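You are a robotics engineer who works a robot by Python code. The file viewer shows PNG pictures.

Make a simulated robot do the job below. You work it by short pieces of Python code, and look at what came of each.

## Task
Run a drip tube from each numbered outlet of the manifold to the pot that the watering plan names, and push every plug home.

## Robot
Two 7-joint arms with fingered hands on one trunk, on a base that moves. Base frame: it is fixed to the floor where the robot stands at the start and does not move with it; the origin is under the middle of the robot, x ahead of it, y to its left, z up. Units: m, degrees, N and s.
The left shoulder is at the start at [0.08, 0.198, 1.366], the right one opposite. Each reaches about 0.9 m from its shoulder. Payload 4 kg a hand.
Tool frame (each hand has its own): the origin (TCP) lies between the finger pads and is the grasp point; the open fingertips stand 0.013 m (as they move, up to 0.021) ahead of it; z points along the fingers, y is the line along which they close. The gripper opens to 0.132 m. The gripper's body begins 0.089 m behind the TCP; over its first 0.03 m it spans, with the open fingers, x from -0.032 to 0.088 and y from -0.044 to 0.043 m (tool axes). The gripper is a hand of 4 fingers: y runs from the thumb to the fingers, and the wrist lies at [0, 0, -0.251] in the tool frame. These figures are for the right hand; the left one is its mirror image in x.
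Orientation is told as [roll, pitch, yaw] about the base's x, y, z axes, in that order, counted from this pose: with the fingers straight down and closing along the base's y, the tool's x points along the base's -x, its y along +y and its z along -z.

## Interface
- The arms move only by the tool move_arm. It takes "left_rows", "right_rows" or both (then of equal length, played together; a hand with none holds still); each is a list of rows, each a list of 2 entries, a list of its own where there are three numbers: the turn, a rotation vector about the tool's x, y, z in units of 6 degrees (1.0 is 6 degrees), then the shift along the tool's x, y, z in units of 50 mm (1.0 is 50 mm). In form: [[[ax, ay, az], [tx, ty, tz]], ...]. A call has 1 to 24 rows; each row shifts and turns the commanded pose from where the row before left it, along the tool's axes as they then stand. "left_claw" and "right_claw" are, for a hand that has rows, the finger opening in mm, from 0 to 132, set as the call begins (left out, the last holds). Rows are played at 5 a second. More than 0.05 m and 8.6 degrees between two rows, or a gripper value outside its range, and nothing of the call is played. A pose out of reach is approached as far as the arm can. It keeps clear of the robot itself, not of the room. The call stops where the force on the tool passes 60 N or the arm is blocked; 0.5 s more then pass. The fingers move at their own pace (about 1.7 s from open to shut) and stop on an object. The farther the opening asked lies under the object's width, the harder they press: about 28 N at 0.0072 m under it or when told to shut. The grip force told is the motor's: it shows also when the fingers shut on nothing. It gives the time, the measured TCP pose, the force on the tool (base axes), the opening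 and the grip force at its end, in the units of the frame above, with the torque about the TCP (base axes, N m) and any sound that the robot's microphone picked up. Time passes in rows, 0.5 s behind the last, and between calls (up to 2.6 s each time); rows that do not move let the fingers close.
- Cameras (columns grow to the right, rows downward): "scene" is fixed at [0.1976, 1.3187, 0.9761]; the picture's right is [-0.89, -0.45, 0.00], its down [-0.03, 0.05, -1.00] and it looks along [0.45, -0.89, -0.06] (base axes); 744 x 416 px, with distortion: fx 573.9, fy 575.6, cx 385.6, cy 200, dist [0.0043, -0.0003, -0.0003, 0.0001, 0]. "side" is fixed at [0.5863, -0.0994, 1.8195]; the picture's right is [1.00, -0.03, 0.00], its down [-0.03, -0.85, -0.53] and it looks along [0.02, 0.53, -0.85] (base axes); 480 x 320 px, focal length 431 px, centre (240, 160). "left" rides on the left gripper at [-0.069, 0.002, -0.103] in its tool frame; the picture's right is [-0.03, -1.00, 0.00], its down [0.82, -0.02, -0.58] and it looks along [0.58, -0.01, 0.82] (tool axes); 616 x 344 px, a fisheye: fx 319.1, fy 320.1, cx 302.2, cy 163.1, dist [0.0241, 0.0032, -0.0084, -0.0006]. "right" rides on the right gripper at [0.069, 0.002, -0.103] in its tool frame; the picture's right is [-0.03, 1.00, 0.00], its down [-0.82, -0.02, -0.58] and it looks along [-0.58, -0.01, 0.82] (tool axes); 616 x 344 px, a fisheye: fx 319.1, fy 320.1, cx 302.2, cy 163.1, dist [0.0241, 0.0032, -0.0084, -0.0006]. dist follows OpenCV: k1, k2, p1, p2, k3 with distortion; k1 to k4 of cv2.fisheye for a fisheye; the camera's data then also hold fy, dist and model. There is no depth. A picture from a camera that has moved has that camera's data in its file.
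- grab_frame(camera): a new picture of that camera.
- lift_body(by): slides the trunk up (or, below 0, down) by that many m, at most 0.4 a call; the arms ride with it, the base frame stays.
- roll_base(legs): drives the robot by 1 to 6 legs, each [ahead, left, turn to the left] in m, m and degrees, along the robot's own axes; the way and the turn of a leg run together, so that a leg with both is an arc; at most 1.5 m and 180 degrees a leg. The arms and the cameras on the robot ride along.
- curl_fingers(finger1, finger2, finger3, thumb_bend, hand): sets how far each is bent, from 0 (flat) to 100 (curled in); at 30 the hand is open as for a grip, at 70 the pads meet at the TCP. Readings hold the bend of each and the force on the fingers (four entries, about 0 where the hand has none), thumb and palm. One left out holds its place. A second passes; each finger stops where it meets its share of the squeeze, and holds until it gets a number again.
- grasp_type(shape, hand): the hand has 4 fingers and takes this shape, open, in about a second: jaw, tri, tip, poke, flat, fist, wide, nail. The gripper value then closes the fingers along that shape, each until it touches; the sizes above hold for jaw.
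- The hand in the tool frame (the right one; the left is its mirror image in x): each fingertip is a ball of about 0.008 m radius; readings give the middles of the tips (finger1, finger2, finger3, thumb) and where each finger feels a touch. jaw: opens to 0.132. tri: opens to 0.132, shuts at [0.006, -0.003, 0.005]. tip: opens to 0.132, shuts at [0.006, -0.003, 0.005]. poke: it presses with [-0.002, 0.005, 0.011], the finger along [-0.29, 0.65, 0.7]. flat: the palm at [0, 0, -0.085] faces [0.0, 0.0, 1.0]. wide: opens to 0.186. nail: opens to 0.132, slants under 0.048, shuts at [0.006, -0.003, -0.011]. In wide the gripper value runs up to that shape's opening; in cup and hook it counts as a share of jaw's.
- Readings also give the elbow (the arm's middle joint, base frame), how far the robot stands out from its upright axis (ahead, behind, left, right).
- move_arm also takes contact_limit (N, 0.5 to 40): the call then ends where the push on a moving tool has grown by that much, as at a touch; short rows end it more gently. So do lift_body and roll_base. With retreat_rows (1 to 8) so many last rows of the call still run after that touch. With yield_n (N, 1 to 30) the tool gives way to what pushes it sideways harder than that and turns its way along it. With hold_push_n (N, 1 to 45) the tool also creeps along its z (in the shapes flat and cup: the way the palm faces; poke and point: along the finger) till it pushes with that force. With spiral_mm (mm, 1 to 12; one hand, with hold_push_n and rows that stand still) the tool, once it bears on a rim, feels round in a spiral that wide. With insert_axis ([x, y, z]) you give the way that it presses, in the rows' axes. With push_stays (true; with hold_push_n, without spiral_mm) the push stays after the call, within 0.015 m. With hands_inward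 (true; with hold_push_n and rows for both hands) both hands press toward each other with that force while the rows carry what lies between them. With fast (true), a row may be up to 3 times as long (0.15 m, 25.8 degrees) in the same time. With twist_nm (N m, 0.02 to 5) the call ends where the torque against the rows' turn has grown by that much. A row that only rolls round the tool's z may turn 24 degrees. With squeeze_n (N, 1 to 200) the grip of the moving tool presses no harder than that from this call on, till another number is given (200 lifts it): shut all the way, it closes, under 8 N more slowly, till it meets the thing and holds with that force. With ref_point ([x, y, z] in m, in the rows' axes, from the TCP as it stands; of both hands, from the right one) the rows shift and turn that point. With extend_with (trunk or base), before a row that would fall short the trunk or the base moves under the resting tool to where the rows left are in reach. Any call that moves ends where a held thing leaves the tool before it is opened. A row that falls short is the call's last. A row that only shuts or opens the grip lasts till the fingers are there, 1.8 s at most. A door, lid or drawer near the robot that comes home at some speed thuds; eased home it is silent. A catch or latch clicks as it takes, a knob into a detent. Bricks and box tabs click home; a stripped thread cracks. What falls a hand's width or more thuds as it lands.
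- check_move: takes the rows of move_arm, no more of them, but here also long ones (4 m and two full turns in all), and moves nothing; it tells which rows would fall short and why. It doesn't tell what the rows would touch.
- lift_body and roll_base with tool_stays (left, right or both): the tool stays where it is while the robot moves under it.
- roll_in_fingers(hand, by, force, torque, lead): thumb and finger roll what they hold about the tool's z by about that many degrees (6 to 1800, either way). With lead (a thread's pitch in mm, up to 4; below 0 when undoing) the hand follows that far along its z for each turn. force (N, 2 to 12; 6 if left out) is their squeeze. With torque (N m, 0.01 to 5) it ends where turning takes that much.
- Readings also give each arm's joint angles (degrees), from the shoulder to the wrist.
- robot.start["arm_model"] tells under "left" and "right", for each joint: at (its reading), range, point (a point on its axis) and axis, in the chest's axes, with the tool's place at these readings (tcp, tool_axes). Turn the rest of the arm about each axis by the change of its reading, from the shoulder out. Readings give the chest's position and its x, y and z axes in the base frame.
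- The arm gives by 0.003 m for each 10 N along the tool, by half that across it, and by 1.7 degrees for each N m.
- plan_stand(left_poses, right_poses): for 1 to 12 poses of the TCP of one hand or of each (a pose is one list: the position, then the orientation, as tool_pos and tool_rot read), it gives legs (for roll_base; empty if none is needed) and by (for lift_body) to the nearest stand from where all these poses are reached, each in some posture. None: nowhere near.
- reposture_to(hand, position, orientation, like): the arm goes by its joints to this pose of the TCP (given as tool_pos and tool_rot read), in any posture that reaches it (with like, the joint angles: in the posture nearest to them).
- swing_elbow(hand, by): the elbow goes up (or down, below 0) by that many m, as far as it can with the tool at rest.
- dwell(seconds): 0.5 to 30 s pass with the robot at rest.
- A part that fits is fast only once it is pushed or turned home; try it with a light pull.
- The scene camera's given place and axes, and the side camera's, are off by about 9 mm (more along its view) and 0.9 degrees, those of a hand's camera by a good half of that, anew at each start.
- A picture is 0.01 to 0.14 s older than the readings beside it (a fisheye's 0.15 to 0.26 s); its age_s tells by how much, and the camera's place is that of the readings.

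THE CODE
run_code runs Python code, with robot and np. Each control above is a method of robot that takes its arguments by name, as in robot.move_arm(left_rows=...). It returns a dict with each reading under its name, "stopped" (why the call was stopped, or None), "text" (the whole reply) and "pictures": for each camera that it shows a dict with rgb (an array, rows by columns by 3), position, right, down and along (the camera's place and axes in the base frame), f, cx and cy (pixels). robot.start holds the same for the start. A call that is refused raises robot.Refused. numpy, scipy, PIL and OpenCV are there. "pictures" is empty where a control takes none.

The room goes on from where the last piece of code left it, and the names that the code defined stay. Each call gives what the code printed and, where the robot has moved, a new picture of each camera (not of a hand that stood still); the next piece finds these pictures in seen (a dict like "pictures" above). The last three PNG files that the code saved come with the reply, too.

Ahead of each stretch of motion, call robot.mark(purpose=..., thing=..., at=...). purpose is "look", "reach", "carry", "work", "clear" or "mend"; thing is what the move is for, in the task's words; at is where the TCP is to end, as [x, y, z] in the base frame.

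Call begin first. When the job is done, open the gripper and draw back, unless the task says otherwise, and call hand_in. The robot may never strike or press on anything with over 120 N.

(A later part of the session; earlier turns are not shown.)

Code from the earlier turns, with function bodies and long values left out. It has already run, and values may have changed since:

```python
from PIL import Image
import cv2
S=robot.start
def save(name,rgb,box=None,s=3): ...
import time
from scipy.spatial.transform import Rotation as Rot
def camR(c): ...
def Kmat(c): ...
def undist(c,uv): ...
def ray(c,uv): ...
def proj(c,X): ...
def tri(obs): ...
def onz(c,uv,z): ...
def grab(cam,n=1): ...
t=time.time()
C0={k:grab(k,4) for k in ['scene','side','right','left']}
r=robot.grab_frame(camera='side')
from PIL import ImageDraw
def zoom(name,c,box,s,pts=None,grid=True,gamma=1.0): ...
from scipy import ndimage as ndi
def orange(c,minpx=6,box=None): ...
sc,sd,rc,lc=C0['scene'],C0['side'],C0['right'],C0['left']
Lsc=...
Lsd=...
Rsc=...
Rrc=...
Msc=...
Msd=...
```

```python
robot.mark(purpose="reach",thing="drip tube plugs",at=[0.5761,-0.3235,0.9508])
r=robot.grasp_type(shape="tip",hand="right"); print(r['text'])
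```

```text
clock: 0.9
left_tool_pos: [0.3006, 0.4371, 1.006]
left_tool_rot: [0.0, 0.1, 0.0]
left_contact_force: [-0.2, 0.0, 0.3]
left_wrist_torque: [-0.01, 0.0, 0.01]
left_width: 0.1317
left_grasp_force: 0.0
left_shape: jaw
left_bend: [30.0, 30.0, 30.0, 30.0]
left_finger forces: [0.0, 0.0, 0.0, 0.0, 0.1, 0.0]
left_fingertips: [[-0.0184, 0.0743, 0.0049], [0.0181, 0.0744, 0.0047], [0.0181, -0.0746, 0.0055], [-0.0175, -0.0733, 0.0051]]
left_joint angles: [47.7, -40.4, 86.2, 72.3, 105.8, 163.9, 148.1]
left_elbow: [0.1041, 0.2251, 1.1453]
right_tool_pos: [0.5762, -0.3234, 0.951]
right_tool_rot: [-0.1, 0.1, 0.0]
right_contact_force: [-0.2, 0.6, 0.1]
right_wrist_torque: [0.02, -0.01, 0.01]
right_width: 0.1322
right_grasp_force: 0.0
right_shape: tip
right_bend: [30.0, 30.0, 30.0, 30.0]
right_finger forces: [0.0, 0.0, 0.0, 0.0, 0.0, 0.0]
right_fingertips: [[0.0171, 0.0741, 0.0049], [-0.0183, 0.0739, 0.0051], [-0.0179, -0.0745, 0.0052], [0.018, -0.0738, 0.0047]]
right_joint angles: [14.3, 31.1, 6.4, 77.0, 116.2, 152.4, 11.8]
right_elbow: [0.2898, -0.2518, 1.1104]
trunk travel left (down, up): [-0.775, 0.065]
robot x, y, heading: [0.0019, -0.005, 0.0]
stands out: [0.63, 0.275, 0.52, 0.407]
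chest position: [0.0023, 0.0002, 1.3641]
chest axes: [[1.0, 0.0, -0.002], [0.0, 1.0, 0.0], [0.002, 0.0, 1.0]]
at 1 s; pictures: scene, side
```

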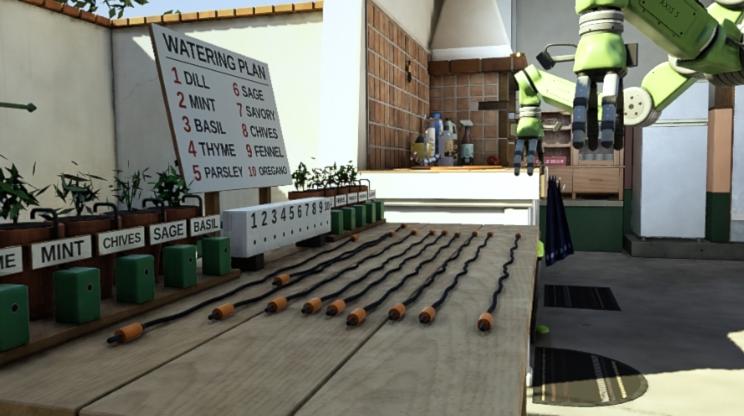

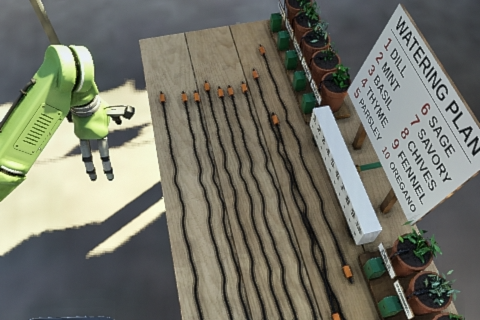

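```python
TH=np.radians(11.6); O=np.array([0.8363,0.4423,0.])
U=np.array([np.cos(TH),np.sin(TH),0]); V=np.array([-np.sin(TH),np.cos(TH),0]); Z=np.array([0,0,1.])
TR=np.array([U,V,Z]).T
def T2B(p): return O+np.array(p,float)@TR.T
def B2T(p): return (np.array(p,float)-O)@TR
for a,b in zip(Lsc,Lsd): print('L',B2T(tri([(sc,a),(sd,b)])[0]))
for a,b in zip(Rsc,Rrc): print('R',B2T(tri([(sc,a),(rc,b)])[0]))
print('R far',B2T(onz(sc,(403.5,225),0.812)))
print('table corners',B2T(onz(sd,(138,39),0.807)),B2T(onz(sd,(181,319),0.807)),B2T(onz(rc,(322,27),0.805)),B2T(onz(rc,(366,262),0.805)),B2T(onz(sd,(268,19),0.807)))
for n,p in zip(['thyme','mint','chives','sage','basil'],[(14,307),(89,287),(146,271.3),(190,259),(225,249.5)]):
    d=ray(sc,p)@TR; o=B2T(sc['position']); print(n,o+d*(0-o[0])/d[0], o+d*(-0.01-o[0])/d[0])
for p in [(275,13),(283,31),(290,51),(298,72),(307,95),(367,267.5),(381.5,306.5)]: print(B2T(onz(sd,p,0.87)))
for z in [0.15,0.25,0.35]:
    print(z,[onz(lc,p,z)[:2] for p in [(360,30),(400,16),(500,42),(508,70),(358,120),(380,160),(395,122)]])
zoom('a.png',lc,(300,0,616,344),3.5,gamma=.7)
zoom('b.png',rc,(200,0,480,344),3.5,gamma=.7)
zoom('c.png',sc,(440,0,744,416),3,gamma=.7)
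```

```text
L [-0.3904  0.3961  0.8162]
L [-0.3258  0.3816  0.8154]
L [-0.2902  0.3743  0.815 ]
L [-0.2523  0.4056  0.815 ]
L [-0.2168  0.3744  0.8153]
L [-0.1866  0.3721  0.8152]
L [-0.1428  0.3757  0.8148]
L [-0.0977  0.4194  0.8151]
L [-0.0822  0.2365  0.8141]
L [-0.0493  0.5155  0.8149]
R [-0.3902 -0.3851  0.8151]
R [-0.3258 -0.3965  0.8146]
R [-0.2895 -0.4004  0.8135]
R [-0.2522 -0.3691  0.8134]
R [-0.2164 -0.4014  0.8133]
R [-0.186  -0.4017  0.8129]
R [-0.1417 -0.3959  0.8124]
R [-0.0965 -0.3518  0.8118]
R [-0.0346 -0.2537  0.8106]
R far [-0.0756 -0.5529  0.812 ]
table corners [-0.4311  0.6738  0.807 ] [-0.4353 -0.2484  0.807 ] [-0.4264 -0.6779  0.805 ] [-0.1335 -0.6763  0.805 ] [0.0188 0.6687 0.807 ]
thyme [0.     0.5916 0.8517] [-0.01    0.6003  0.8545]
mint [0.     0.505  0.8517] [-0.01    0.5157  0.8545]
chives [-0.      0.4174  0.8523] [-0.01    0.43    0.8551]
sage [0.     0.3304 0.8531] [-0.01    0.345   0.8559]
basil [0.     0.2441 0.8535] [-0.01    0.2606  0.8563]
[0.0257 0.6201 0.87  ]
[0.0272 0.5317 0.87  ]
[0.0231 0.4413 0.87  ]
[0.0209 0.3523 0.87  ]
[0.0193 0.2615 0.87  ]
[-0.0059 -0.2497  0.87  ]
[-0.0082 -0.3366  0.87  ]
0.15 [array([0.1806, 0.2604]), array([0.2349, 0.1418]), array([ 0.201 , -0.2285]), array([ 0.1073, -0.2925]), array([-0.1261,  0.2357]), array([-0.289 ,  0.1321]), array([-0.1279,  0.1033])]
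0.25 [array([0.2002, 0.2789]), array([0.2488, 0.1726]), array([ 0.2185, -0.159 ]), array([ 0.1346, -0.2164]), array([-0.0746,  0.2568]), array([-0.2205,  0.164 ]), array([-0.0761,  0.1382])]
0.35 [array([0.2197, 0.2974]), array([0.2628, 0.2035]), array([ 0.2359, -0.0896]), array([ 0.1618, -0.1402]), array([-0.023 ,  0.2779]), array([-0.1519,  0.1959]), array([-0.0244,  0.1731])]
at 1 s; pictures: a.png, b.png, c.png
```

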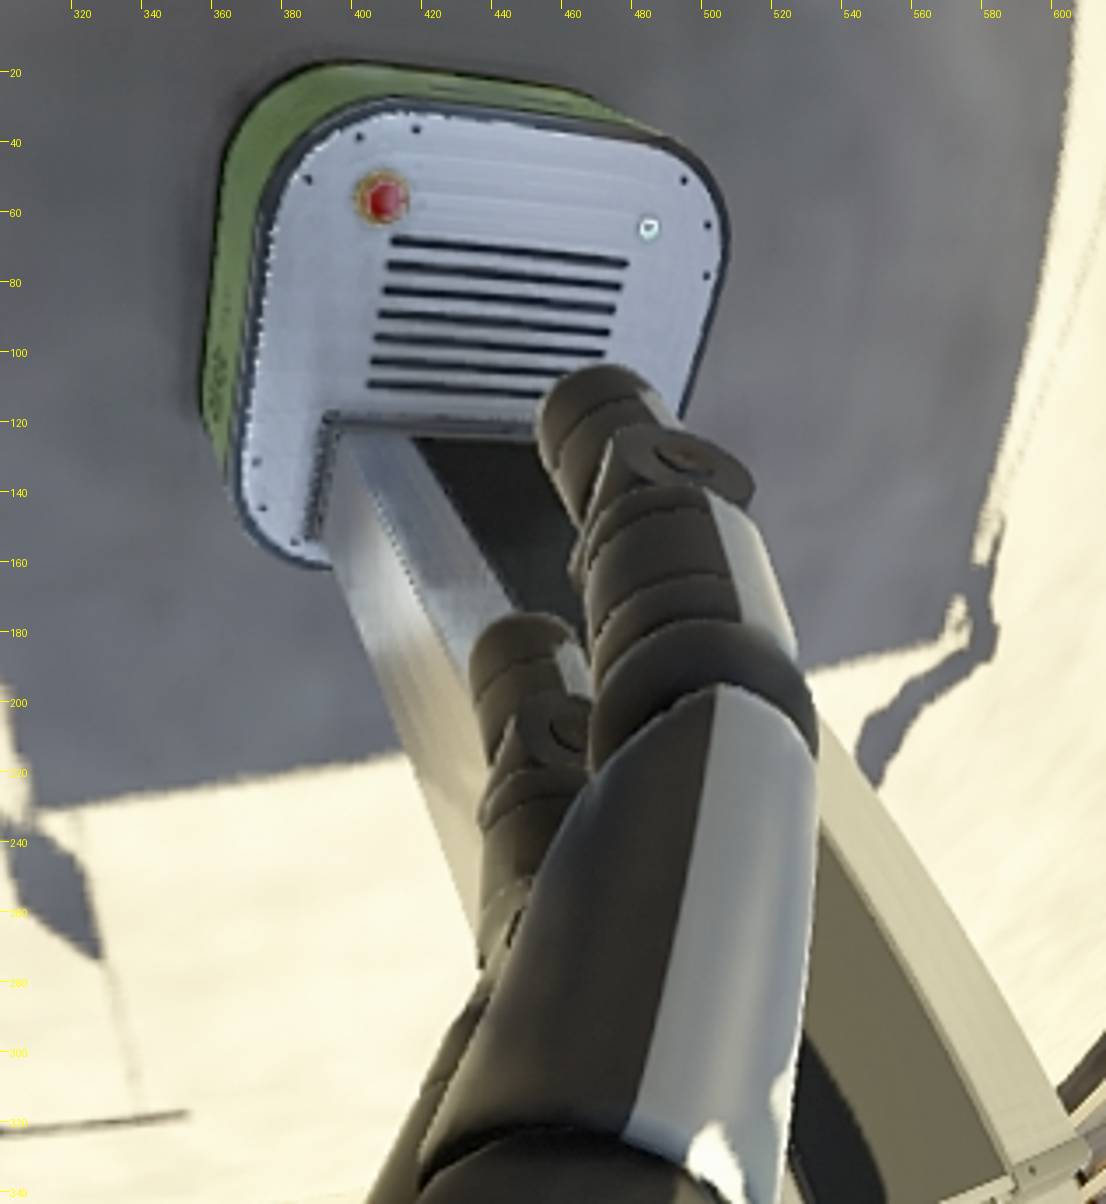

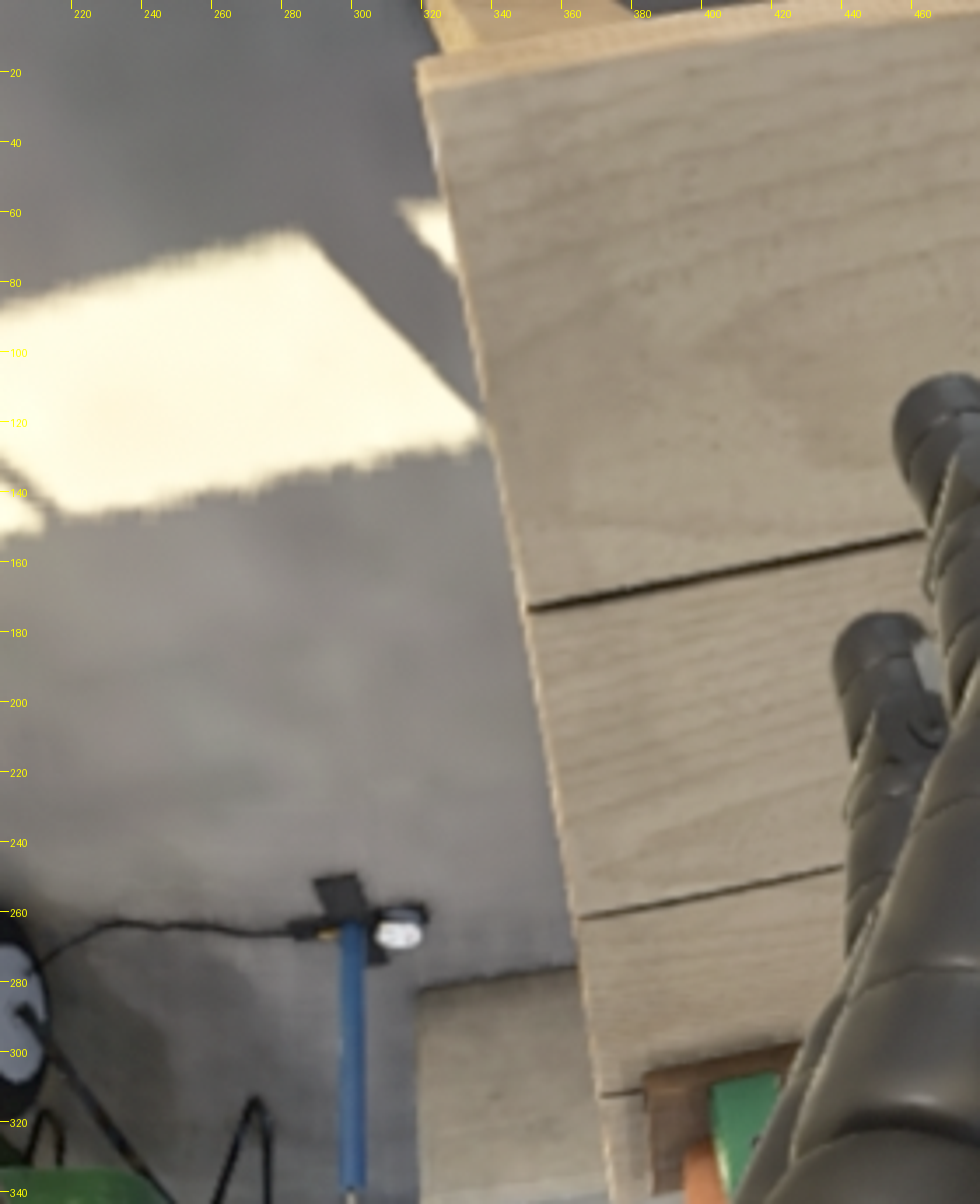

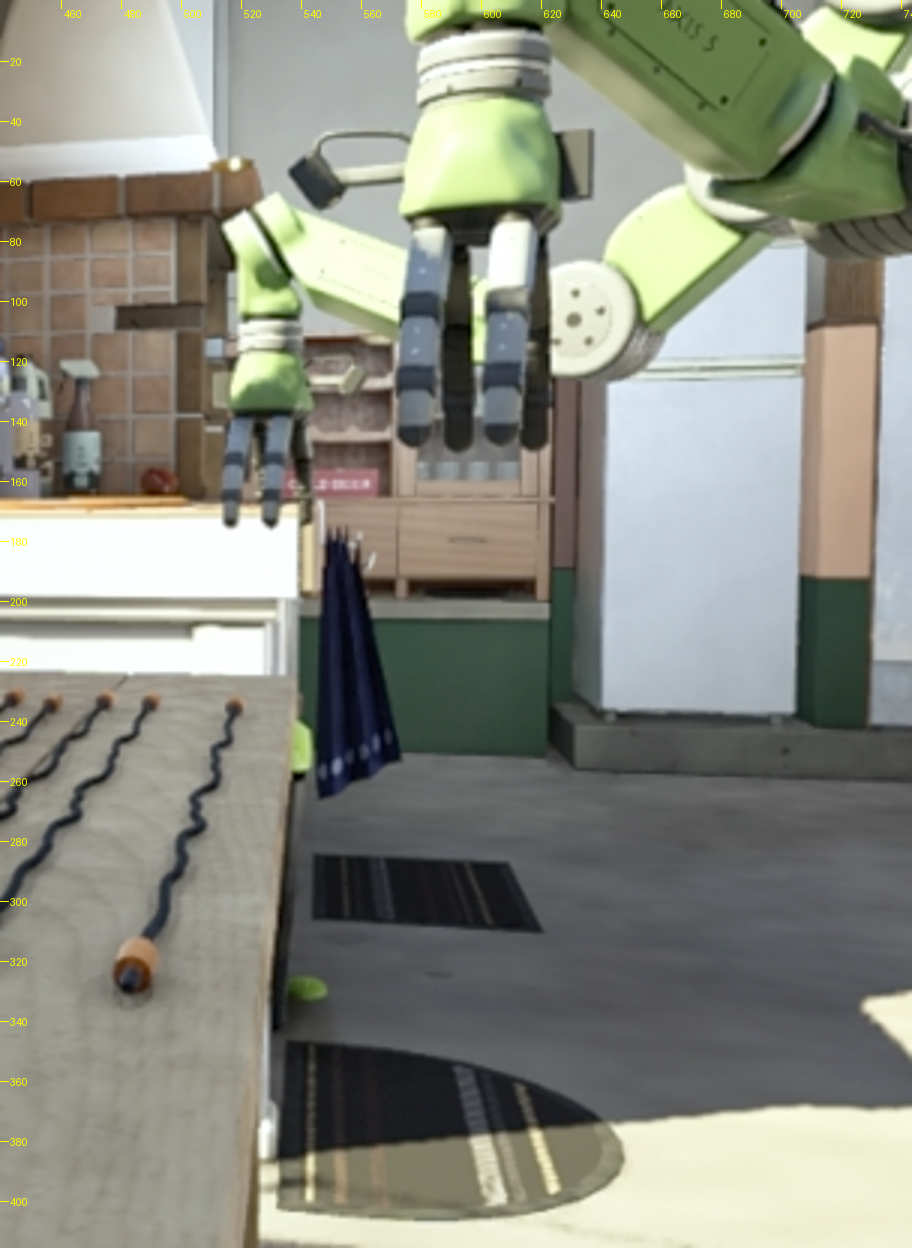

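```python
from scipy.optimize import least_squares
AM=S['arm_model']
def fk(h,q):
    m=AM[h]; R=np.eye(3); t=np.zeros(3); pts=[]
    for i in range(7):
        p=np.array(m['point'][i]); a=np.array(m['axis'][i]); a=a/np.linalg.norm(a)
        pts.append(R@p+t)
        Ri=Rot.from_rotvec(a*np.radians(q[i]-m['at'][i])).as_matrix()
        t=R@(p-Ri@p)+t; R=R@Ri
    return R@np.array(m['tcp'])+t, R@np.array(m['tool_axes']).T, np.array(pts)
R0=np.diag([-1.,1,-1])
def rpy2R(r): return Rot.from_euler('xyz',r,degrees=True).as_matrix()@R0
def R2rpy(R): return Rot.from_matrix(R@R0.T).as_euler('xyz',degrees=True)
def ik(h,p,R,q0):
    rg=np.array(AM[h]['range']); mid=rg.mean(1); half=(rg[:,1]-rg[:,0])/2
    def f(q):
        pp,RR,_=fk(h,q)
        return np.r_[(pp-p)*1000,Rot.from_matrix(RR@R.T).as_rotvec()*200,0.3*((q-mid)/half)**3]
    s=least_squares(f,np.clip(q0,rg[:,0]+1,rg[:,1]-1),bounds=(rg[:,0],rg[:,1]),max_nfev=60)
    return s.x,np.linalg.norm(s.fun[:6])
def toolR_T(h,ang,pitch=0):
    # plug direction at angle ang (deg) from +u; pitch>0: fingers lean toward the plug's tip
    a=np.radians(ang); d=np.array([np.cos(a),np.sin(a),0]); p=np.radians(pitch)
    z=-Z*np.cos(p)+d*np.sin(p); f=d*np.cos(p)+Z*np.sin(p)
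    x=f if h=='left' else -f
    return np.array([x,np.cross(z,x),z]).T
def test(h,pT,ang,stand,pitch=0):
    q0=np.array([0,20,20,60,110,140,0.]) ; q0[6]=(20 if h=='left' else 50)
    q,e=ik(h,np.array(pT)-np.array(stand),toolR_T(h,ang,pitch),q0)
    return np.round(q).astype(int).tolist(),round(e,1),np.round(fk(h,q)[2][3]+stand,2)
for stand in [(-0.62,0,1.30),(-0.58,0,1.30)]:
    print(stand)
    for h,sg in (('left',1),('right',-1)):
        for p,a in [((-0.03,sg*.61,.861),0),((-0.03,sg*.52,.861),0),((-0.03,sg*.25,.861),0),((-0.03,-sg*.162,.861),0),((-0.05,sg*.5,.82),90*sg),((-0.39,sg*.37,.82),90*sg),((-0.25,sg*.37,.82),90*sg),((-0.28,sg*.33,1.0),60*sg)]:
            print(h,p,a,test(h,p,a,stand))
```

```text
(-0.62, 0, 1.3)
left (-0.03, 0.61, 0.861) 0 ([39, 73, -12, 19, 154, 89, 25], np.float64(24.1), array([-0.29,  0.4 ,  1.2 ]))
left (-0.03, 0.52, 0.861) 0 ([32, 56, 1, 33, 144, 110, 22], np.float64(0.0), array([-0.29,  0.36,  1.15]))
left (-0.03, 0.25, 0.861) 0 ([6, 17, 38, 47, 133, 130, 37], np.float64(0.0), array([-0.33,  0.22,  1.08]))
left (-0.03, -0.162, 0.861) 0 ([-35, 73, -12, 19, 152, 95, 97], np.float64(4.4), array([-0.28,  0.01,  1.2 ]))
left (-0.05, 0.5, 0.82) 90 ([32, 46, 4, 40, 144, 111, 113], np.float64(0.0), array([-0.31,  0.34,  1.1 ]))
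left (-0.39, 0.37, 0.82) 90 ([49, -38, 38, 110, 124, 143, 76], np.float64(0.0), array([-0.59,  0.15,  1.  ]))
left (-0.25, 0.37, 0.82) 90 ([31, -24, 50, 81, 128, 138, 97], np.float64(0.0), array([-0.51,  0.22,  1.01]))
left (-0.28, 0.33, 1.0) 60 ([27, -56, 95, 84, 106, 164, 49], np.float64(23.2), array([-0.55,  0.2 ,  1.1 ]))
right (-0.03, -0.61, 0.861) 0 ([39, 73, -12, 19, 154, 89, 25], np.float64(24.0), array([-0.29, -0.4 ,  1.2 ]))
right (-0.03, -0.52, 0.861) 0 ([32, 56, 1, 33, 144, 110, 22], np.float64(0.0), array([-0.29, -0.36,  1.15]))
right (-0.03, -0.25, 0.861) 0 ([6, 18, 38, 47, 133, 130, 37], np.float64(0.0), array([-0.33, -0.22,  1.08]))
right (-0.03, 0.162, 0.861) 0 ([-35, 73, -12, 19, 152, 94, 97], np.float64(4.4), array([-0.28, -0.01,  1.2 ]))
right (-0.05, -0.5, 0.82) -90 ([32, 46, 4, 40, 144, 111, 113], np.float64(0.0), array([-0.31, -0.34,  1.1 ]))
right (-0.39, -0.37, 0.82) -90 ([49, -38, 37, 111, 124, 143, 75], np.float64(0.0), array([-0.59, -0.15,  1.  ]))
right (-0.25, -0.37, 0.82) -90 ([31, -24, 51, 81, 128, 138, 97], np.float64(0.0), array([-0.51, -0.22,  1.01]))
right (-0.28, -0.33, 1.0) -60 ([27, -56, 95, 84, 106, 164, 49], np.float64(23.1), array([-0.55, -0.2 ,  1.1 ]))
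(-0.58, 0, 1.3)
left (-0.03, 0.61, 0.861) 0 ([41, 73, -12, 19, 152, 94, 21], np.float64(5.1), array([-0.26,  0.41,  1.2 ]))
left (-0.03, 0.52, 0.861) 0 ([34, 41, 12, 46, 137, 123, 13], np.float64(0.0), array([-0.28,  0.35,  1.1 ]))
left (-0.03, 0.25, 0.861) 0 ([6, 7, 44, 56, 128, 137, 32], np.float64(0.0), array([-0.33,  0.22,  1.06]))
left (-0.03, -0.162, 0.861) 0 ([-37, 50, 5, 39, 142, 116, 89], np.float64(0.0), array([-0.27,  0.02,  1.13]))
left (-0.05, 0.5, 0.82) 90 ([34, 34, 11, 53, 139, 121, 105], np.float64(0.0), array([-0.31,  0.33,  1.07]))
left (-0.39, 0.37, 0.82) 90 ([57, -41, 34, 116, 125, 142, 68], np.float64(0.0), array([-0.55,  0.12,  1.  ]))
left (-0.25, 0.37, 0.82) 90 ([34, -31, 51, 88, 127, 138, 93], np.float64(0.0), array([-0.5 ,  0.2 ,  1.01]))
left (-0.28, 0.33, 1.0) 60 ([31, -66, 95, 94, 106, 164, 45], np.float64(21.0), array([-0.54,  0.18,  1.1 ]))
right (-0.03, -0.61, 0.861) 0 ([41, 73, -12, 19, 152, 94, 21], np.float64(5.1), array([-0.26, -0.41,  1.2 ]))
right (-0.03, -0.52, 0.861) 0 ([34, 41, 12, 46, 137, 123, 13], np.float64(0.0), array([-0.28, -0.35,  1.1 ]))
right (-0.03, -0.25, 0.861) 0 ([6, 4, 51, 50, 131, 133, 35], np.float64(0.0), array([-0.33, -0.22,  1.07]))
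right (-0.03, 0.162, 0.861) 0 ([-37, 50, 5, 39, 142, 116, 89], np.float64(0.0), array([-0.27, -0.02,  1.13]))
right (-0.05, -0.5, 0.82) -90 ([34, 34, 11, 53, 139, 121, 105], np.float64(0.0), array([-0.31, -0.33,  1.07]))
right (-0.39, -0.37, 0.82) -90 ([57, -41, 34, 116, 125, 142, 68], np.float64(0.0), array([-0.55, -0.12,  1.  ]))
right (-0.25, -0.37, 0.82) -90 ([34, -30, 50, 89, 127, 139, 92], np.float64(0.0), array([-0.5 , -0.2 ,  1.01]))
right (-0.28, -0.33, 1.0) -60 ([31, -66, 95, 94, 106, 164, 45], np.float64(21.0), array([-0.54, -0.18,  1.1 ]))
at 1 s; pictures: none, as the robot has not moved
```

```python
import pickle
from scipy.spatial.transform import Slerp
LAST=dict(r); VIEWS=[]
def upd(r):
    global LAST
    LAST=r; return r
def pose(h,r=None):
    r=r or LAST
    return np.array(r[h+'_tool_pos'],float), rpy2R(r[h+'_tool_rot'])
def ease(n,k=0.3):
    t=(np.arange(n)+.5)/n; v=np.minimum(1,np.minimum(t,1-t)/k+0.15); s=np.cumsum(v); return s/s[-1]
def bez(P,s):
    P=[np.array(p,float) for p in P]
    while len(P)>1: P=[(1-s)*a+s*b for a,b in zip(P[:-1],P[1:])]
    return P[0]
def path(p0,Ra,p1,Rb,n,ctrl=(),rs=(0,1),k=0.3):
    w=Rot.from_matrix(Ra.T@Rb).as_rotvec(); out=[]
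    for s in ease(n,k):
        sr=np.clip((s-rs[0])/(rs[1]-rs[0]),0,1)
        out.append((bez([p0,*ctrl,p1],s),Ra@Rot.from_rotvec(w*sr).as_matrix()))
    return out
def rows_of(p,R,poses):
    rows=[]
    for p2,R2 in poses:
        rows.append([(np.degrees(Rot.from_matrix(R.T@R2).as_rotvec())/6).tolist(),((R.T@(p2-p))/0.05).tolist()]); p,R=p2,R2
    return rows
def okrows(rows): return all(np.linalg.norm(a)*6<=8.4 and np.linalg.norm(b)<=0.97 for a,b in rows)
def plan(tg,nmin=2,k=0.3):
    # tg: hand -> dict(p,R,ctrl,rs)
    for n in range(nmin,60):
        out={}
        for h,t in tg.items():
            p,R=pose(h); out[h]=rows_of(p,R,path(p,R,np.array(t['p'],float),t['R'],n,t.get('ctrl',()),t.get('rs',(0,1)),k))
        if all(okrows(x) for x in out.values()): return out
def brief(r,hs=('left','right')):
    print('t',r['clock'],'stopped',r['stopped'],'base',r['robot x, y, heading'],'chest',r['chest position'])
    known=('left_','right_','clock','trunk travel','robot x','stands out','chest ')
    for l in r['text'].split('\n'):
        if not l.startswith(known): print('  >>',l)
    for h in hs:
        p,R=pose(h,r)
        print(h,'T',B2T(p),'rot',r[h+'_tool_rot'],'F(T)',np.round(np.array(r[h+'_contact_force'])@TR,1),'w',r[h+'_width'],'g',r[h+'_grasp_force'],'ff',r[h+'_finger forces'],'q',np.round(r[h+'_joint angles']).astype(int))
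def view(h,tag,n=2):
    c=grab(h,n); c['p'],c['R']=pose(h); c['h']=h; c['tag']=tag; c['tips']=np.array(LAST[h+'_fingertips']); c['w']=LAST[h+'_width']
    VIEWS.append(c); return c
for h,c in (('left',lc),('right',rc)):
    c['p'],c['R']=pose(h,S); c['h']=h; c['tag']='start'; c['tips']=np.array(S[h+'_fingertips']); c['w']=S[h+'_width']; VIEWS.append(c)
Rq=rpy2R([0,0,-90])
tg={'left':dict(p=[0.30,0.385,0.98],R=Rq),'right':dict(p=[0.46,-0.22,0.96],R=Rq)}
rw=plan(tg); print(len(rw['left']))
print(robot.check_move(left_rows=rw['left'],right_rows=rw['right'])['text'])
```

```text
14
left hand would fall short: row 3, 4, 5, 6, 7, 8, 9, 10, 11 (row 3: the arm would meet the robot's body; short by 0.004 m and 5.0 degrees; the last pose is in reach with the trunk moved by 0.05 m; with extend_with the robot looks for a place from which the rows are in reach)
left fingertips at the last pose, as now bent (base frame): [[0.372, 0.366, 0.976], [0.372, 0.402, 0.976], [0.224, 0.402, 0.975], [0.224, 0.366, 0.975]]
right fingertips at the last pose, as now bent (base frame): [[0.533, -0.203, 0.956], [0.533, -0.239, 0.956], [0.385, -0.239, 0.956], [0.385, -0.203, 0.956]]
at 1 s; pictures: scene, side
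```

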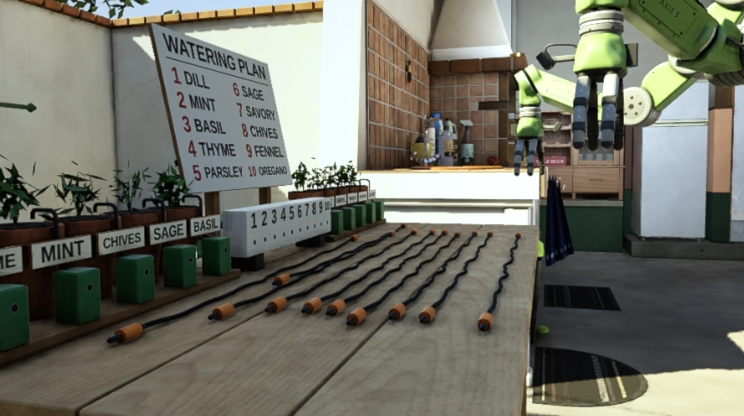

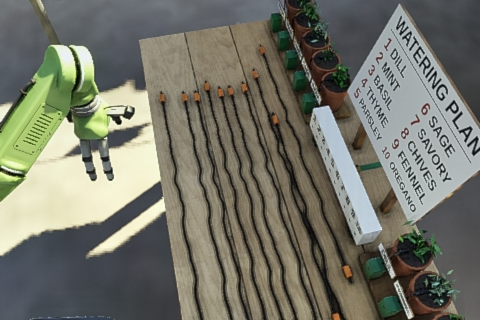

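```python
for pl in ([0.29,0.47,0.97],[0.29,0.50,0.97],[0.30,0.46,0.95]):
    tg={'left':dict(p=pl,R=Rq),'right':dict(p=[0.46,-0.22,0.96],R=Rq)}
    rw=plan(tg); print(pl,B2T(pl),robot.check_move(left_rows=rw['left'],right_rows=rw['right'])['text'])
```

```text
[0.29, 0.47, 0.97] [-0.5296  0.137   0.97  ] every row is in reach
left fingertips at the last pose, as now bent (base frame): [[0.362, 0.451, 0.966], [0.362, 0.487, 0.966], [0.214, 0.487, 0.965], [0.214, 0.451, 0.965]]
right fingertips at the last pose, as now bent (base frame): [[0.533, -0.203, 0.956], [0.533, -0.239, 0.956], [0.385, -0.239, 0.956], [0.385, -0.203, 0.956]]
[0.29, 0.5, 0.97] [-0.5235  0.1664  0.97  ] every row is in reach
left fingertips at the last pose, as now bent (base frame): [[0.362, 0.481, 0.966], [0.362, 0.517, 0.966], [0.214, 0.517, 0.965], [0.214, 0.481, 0.965]]
right fingertips at the last pose, as now bent (base frame): [[0.533, -0.203, 0.956], [0.533, -0.239, 0.956], [0.385, -0.239, 0.956], [0.385, -0.203, 0.956]]
[0.3, 0.46, 0.95] [-0.5218  0.1252  0.95  ] every row is in reach
left fingertips at the last pose, as now bent (base frame): [[0.372, 0.441, 0.946], [0.372, 0.477, 0.946], [0.224, 0.477, 0.945], [0.224, 0.441, 0.945]]
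right fingertips at the last pose, as now bent (base frame): [[0.533, -0.203, 0.956], [0.533, -0.239, 0.956], [0.385, -0.239, 0.956], [0.385, -0.203, 0.956]]
at 1 s; pictures: scene, side
```

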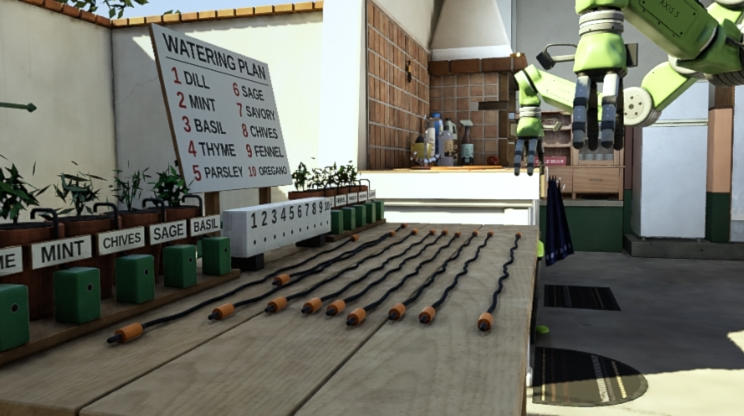

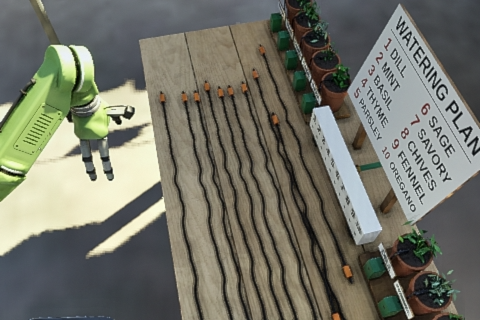

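```python
tg={'left':dict(p=[0.28,0.49,0.96],R=Rq),'right':dict(p=[0.46,-0.22,0.96],R=Rq)}
rw=plan(tg)
robot.mark(purpose="reach",thing="plugs of the first drip tube",at=[0.46,-0.22,0.96])
r=upd(robot.move_arm(left_rows=rw['left'],right_rows=rw['right'],left_claw=26,right_claw=26)); print(r['text'])
cl=view('left','turn'); cr=view('right','turn')
zoom('a.png',cl,(0,0,616,344),2.5,gamma=.7); zoom('b.png',cr,(0,0,616,344),2.5,gamma=.7)
```

```text
clock: 4.8
left_tool_pos: [0.2775, 0.4887, 0.9609]
left_tool_rot: [-0.1, -0.1, -89.9]
left_contact_force: [-0.9, 0.5, 0.2]
left_wrist_torque: [0.02, -0.02, -0.01]
left_width: 0.0264
left_grasp_force: 0.1
left_shape: jaw
left_bend: [62.0, 62.0, 62.0, 62.0]
left_finger forces: [0.0, 0.1, 0.1, 0.0, 0.0, 0.1]
left_fingertips: [[-0.0186, 0.0219, 0.0045], [0.0182, 0.0214, 0.0052], [0.0182, -0.0206, 0.0047], [-0.0184, -0.0226, 0.0042]]
left_joint angles: [55.9, -35.7, 83.8, 60.7, 126.2, 139.8, 70.5]
left_elbow: [0.1113, 0.2385, 1.1494]
right_tool_pos: [0.4594, -0.2208, 0.9606]
right_tool_rot: [0.2, -0.1, -90.0]
right_contact_force: [0.3, 0.6, 0.3]
right_wrist_torque: [0.01, 0.03, -0.01]
right_width: 0.0257
right_grasp_force: 0.1
right_shape: tip
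right_bend: [62.0, 62.0, 62.0, 62.0]
right_finger forces: [0.1, 0.1, 0.0, 0.0, 0.1, 0.1]
right_fingertips: [[0.0171, 0.0216, 0.0059], [-0.0179, 0.0203, 0.0048], [-0.0174, -0.0204, 0.0049], [0.0176, -0.0203, 0.0052]]
right_joint angles: [3.5, -13.7, 52.6, 79.7, 104.7, 165.0, 101.1]
right_elbow: [0.1731, -0.2009, 1.0993]
left joints allow a turn about the tool's z of: [240.0, -120.0]
right joints allow a turn about the tool's z of: [70.0, -300.0]
trunk travel left (down, up): [-0.775, 0.065]
robot x, y, heading: [0.0019, -0.005, 0.0]
stands out: [0.52, 0.275, 0.542, 0.275]
chest position: [0.0006, 0.0007, 1.3695]
chest axes: [[1.0, 0.0, -0.0013], [0.0, 1.0, -0.0005], [0.0013, 0.0005, 1.0]]
at 5 s; pictures: scene, right, left, side, a.png, b.png
```

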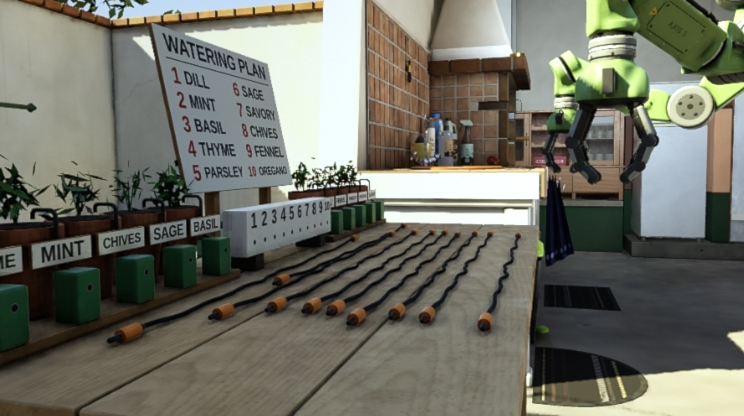

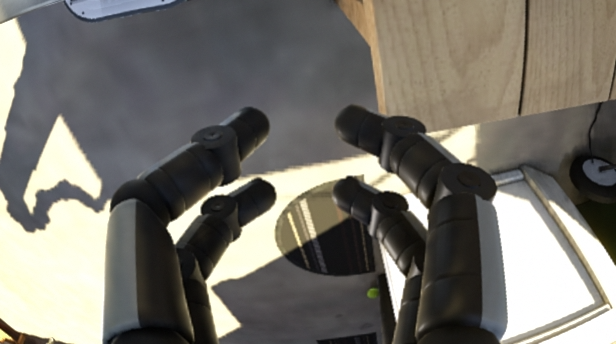

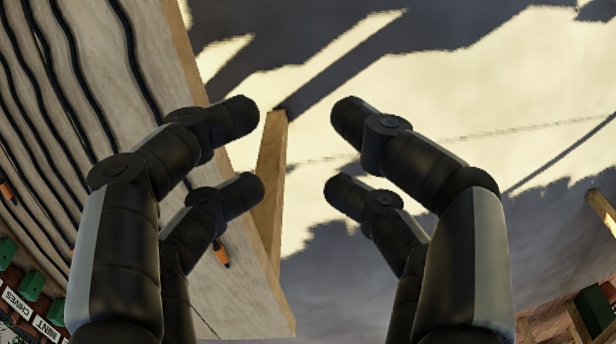

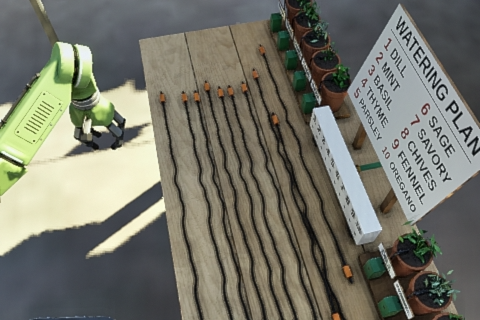

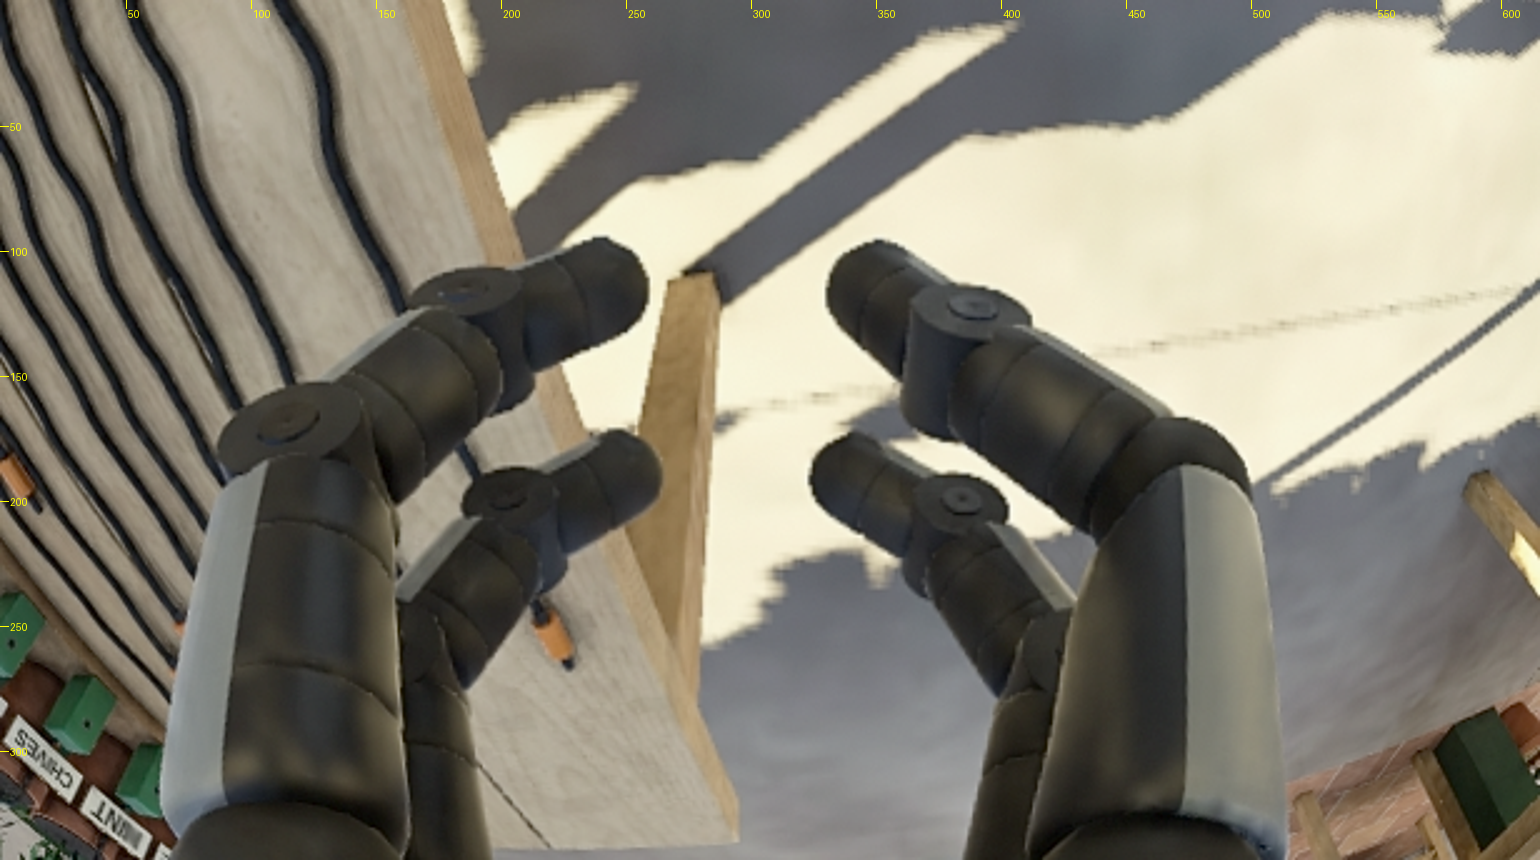

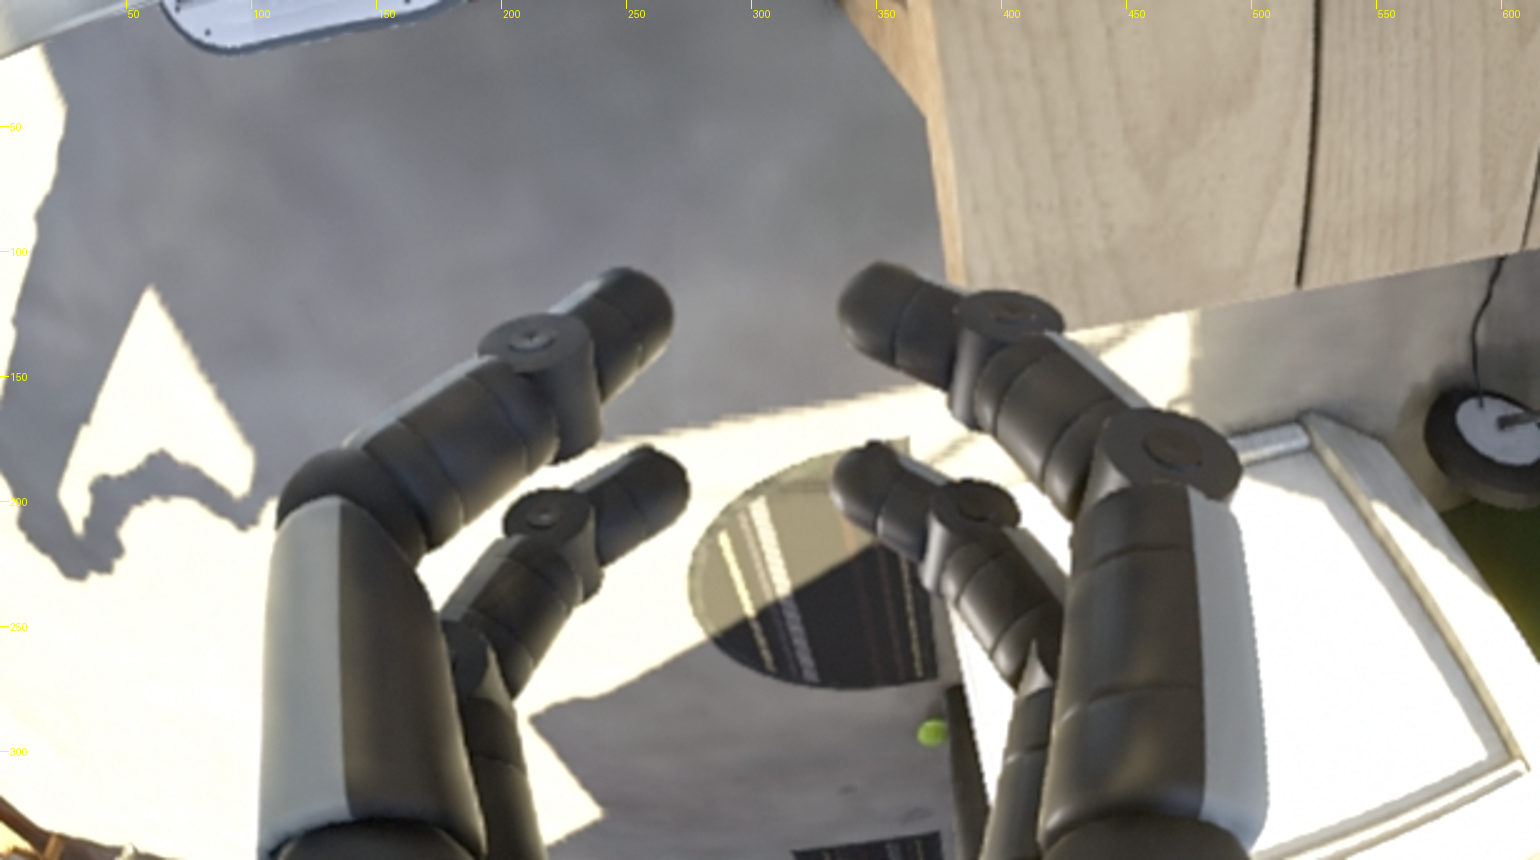

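```python
sc1=grab('scene',4); sd1=grab('side',2)
p,R=pose('left'); pts=[p+R@np.array(t) for t in LAST['left_fingertips']]
zoom('a.png',sc1,(555,90,675,200),11,pts=proj(sc1,pts),gamma=.6)
def cam_in_tool(c):
    d=dict(c); d['position']=c['R'].T@(c['position']-c['p'])
    for k in ('right','down','along'): d[k]=c['R'].T@c[k]
    return d
for c in VIEWS:
    d=cam_in_tool(c); print(c['h'],d['position'],d['right'],d['down'],d['along']); print(proj(d,c['tips']))
def onplane(c,uv,n,off):
    d=ray(c,uv); n=np.array(n,float); t=(off-c['position']@n)/(d@n); return c['position']+d*np.expand_dims(t,-1)
zoom('b.png',cl,(80,80,520,280),3.5,pts=proj(cam_in_tool(cl),cl['tips']),gamma=.5)
zoom('c.png',cr,(80,80,520,280),3.5,pts=proj(cam_in_tool(cr),cr['tips']),gamma=.5)
```

```text
left [-0.0677  0.0008 -0.1032] [-0.0243 -0.9997  0.0001] [ 0.816  -0.0199 -0.5777] [ 0.5775 -0.0139  0.8163]
[[119.6205 105.0057]
 [139.8906 176.4745]
 [457.4775 181.6236]
 [478.3181 114.3019]]
right [ 0.0699  0.0014 -0.1043] [-0.0246  0.9997 -0.0029] [-0.8166 -0.0218 -0.5769] [-0.5767 -0.0118  0.8168]
[[479.2385 111.336 ]
 [459.3055 178.6529]
 [147.1721 184.4876]
 [124.9438 117.9335]]
left [-0.07    0.0017 -0.1033] [-0.0264 -0.9996  0.0018] [ 0.8158 -0.0226 -0.5778] [ 0.5777 -0.0138  0.8162]
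[[245.2586 107.4404]
 [252.6085 183.2023]
 [347.9849 186.0118]
 [363.5753 111.2606]]
right [ 0.0696  0.0022 -0.1044] [-0.0264  0.9997  0.0002] [-0.8161 -0.0215 -0.5776] [-0.5774 -0.0154  0.8164]
[[356.5699 107.441 ]
 [348.6932 181.232 ]
 [256.3697 182.1072]
 [247.141  109.6645]]
at 5 s; pictures: a.png, b.png, c.png
```

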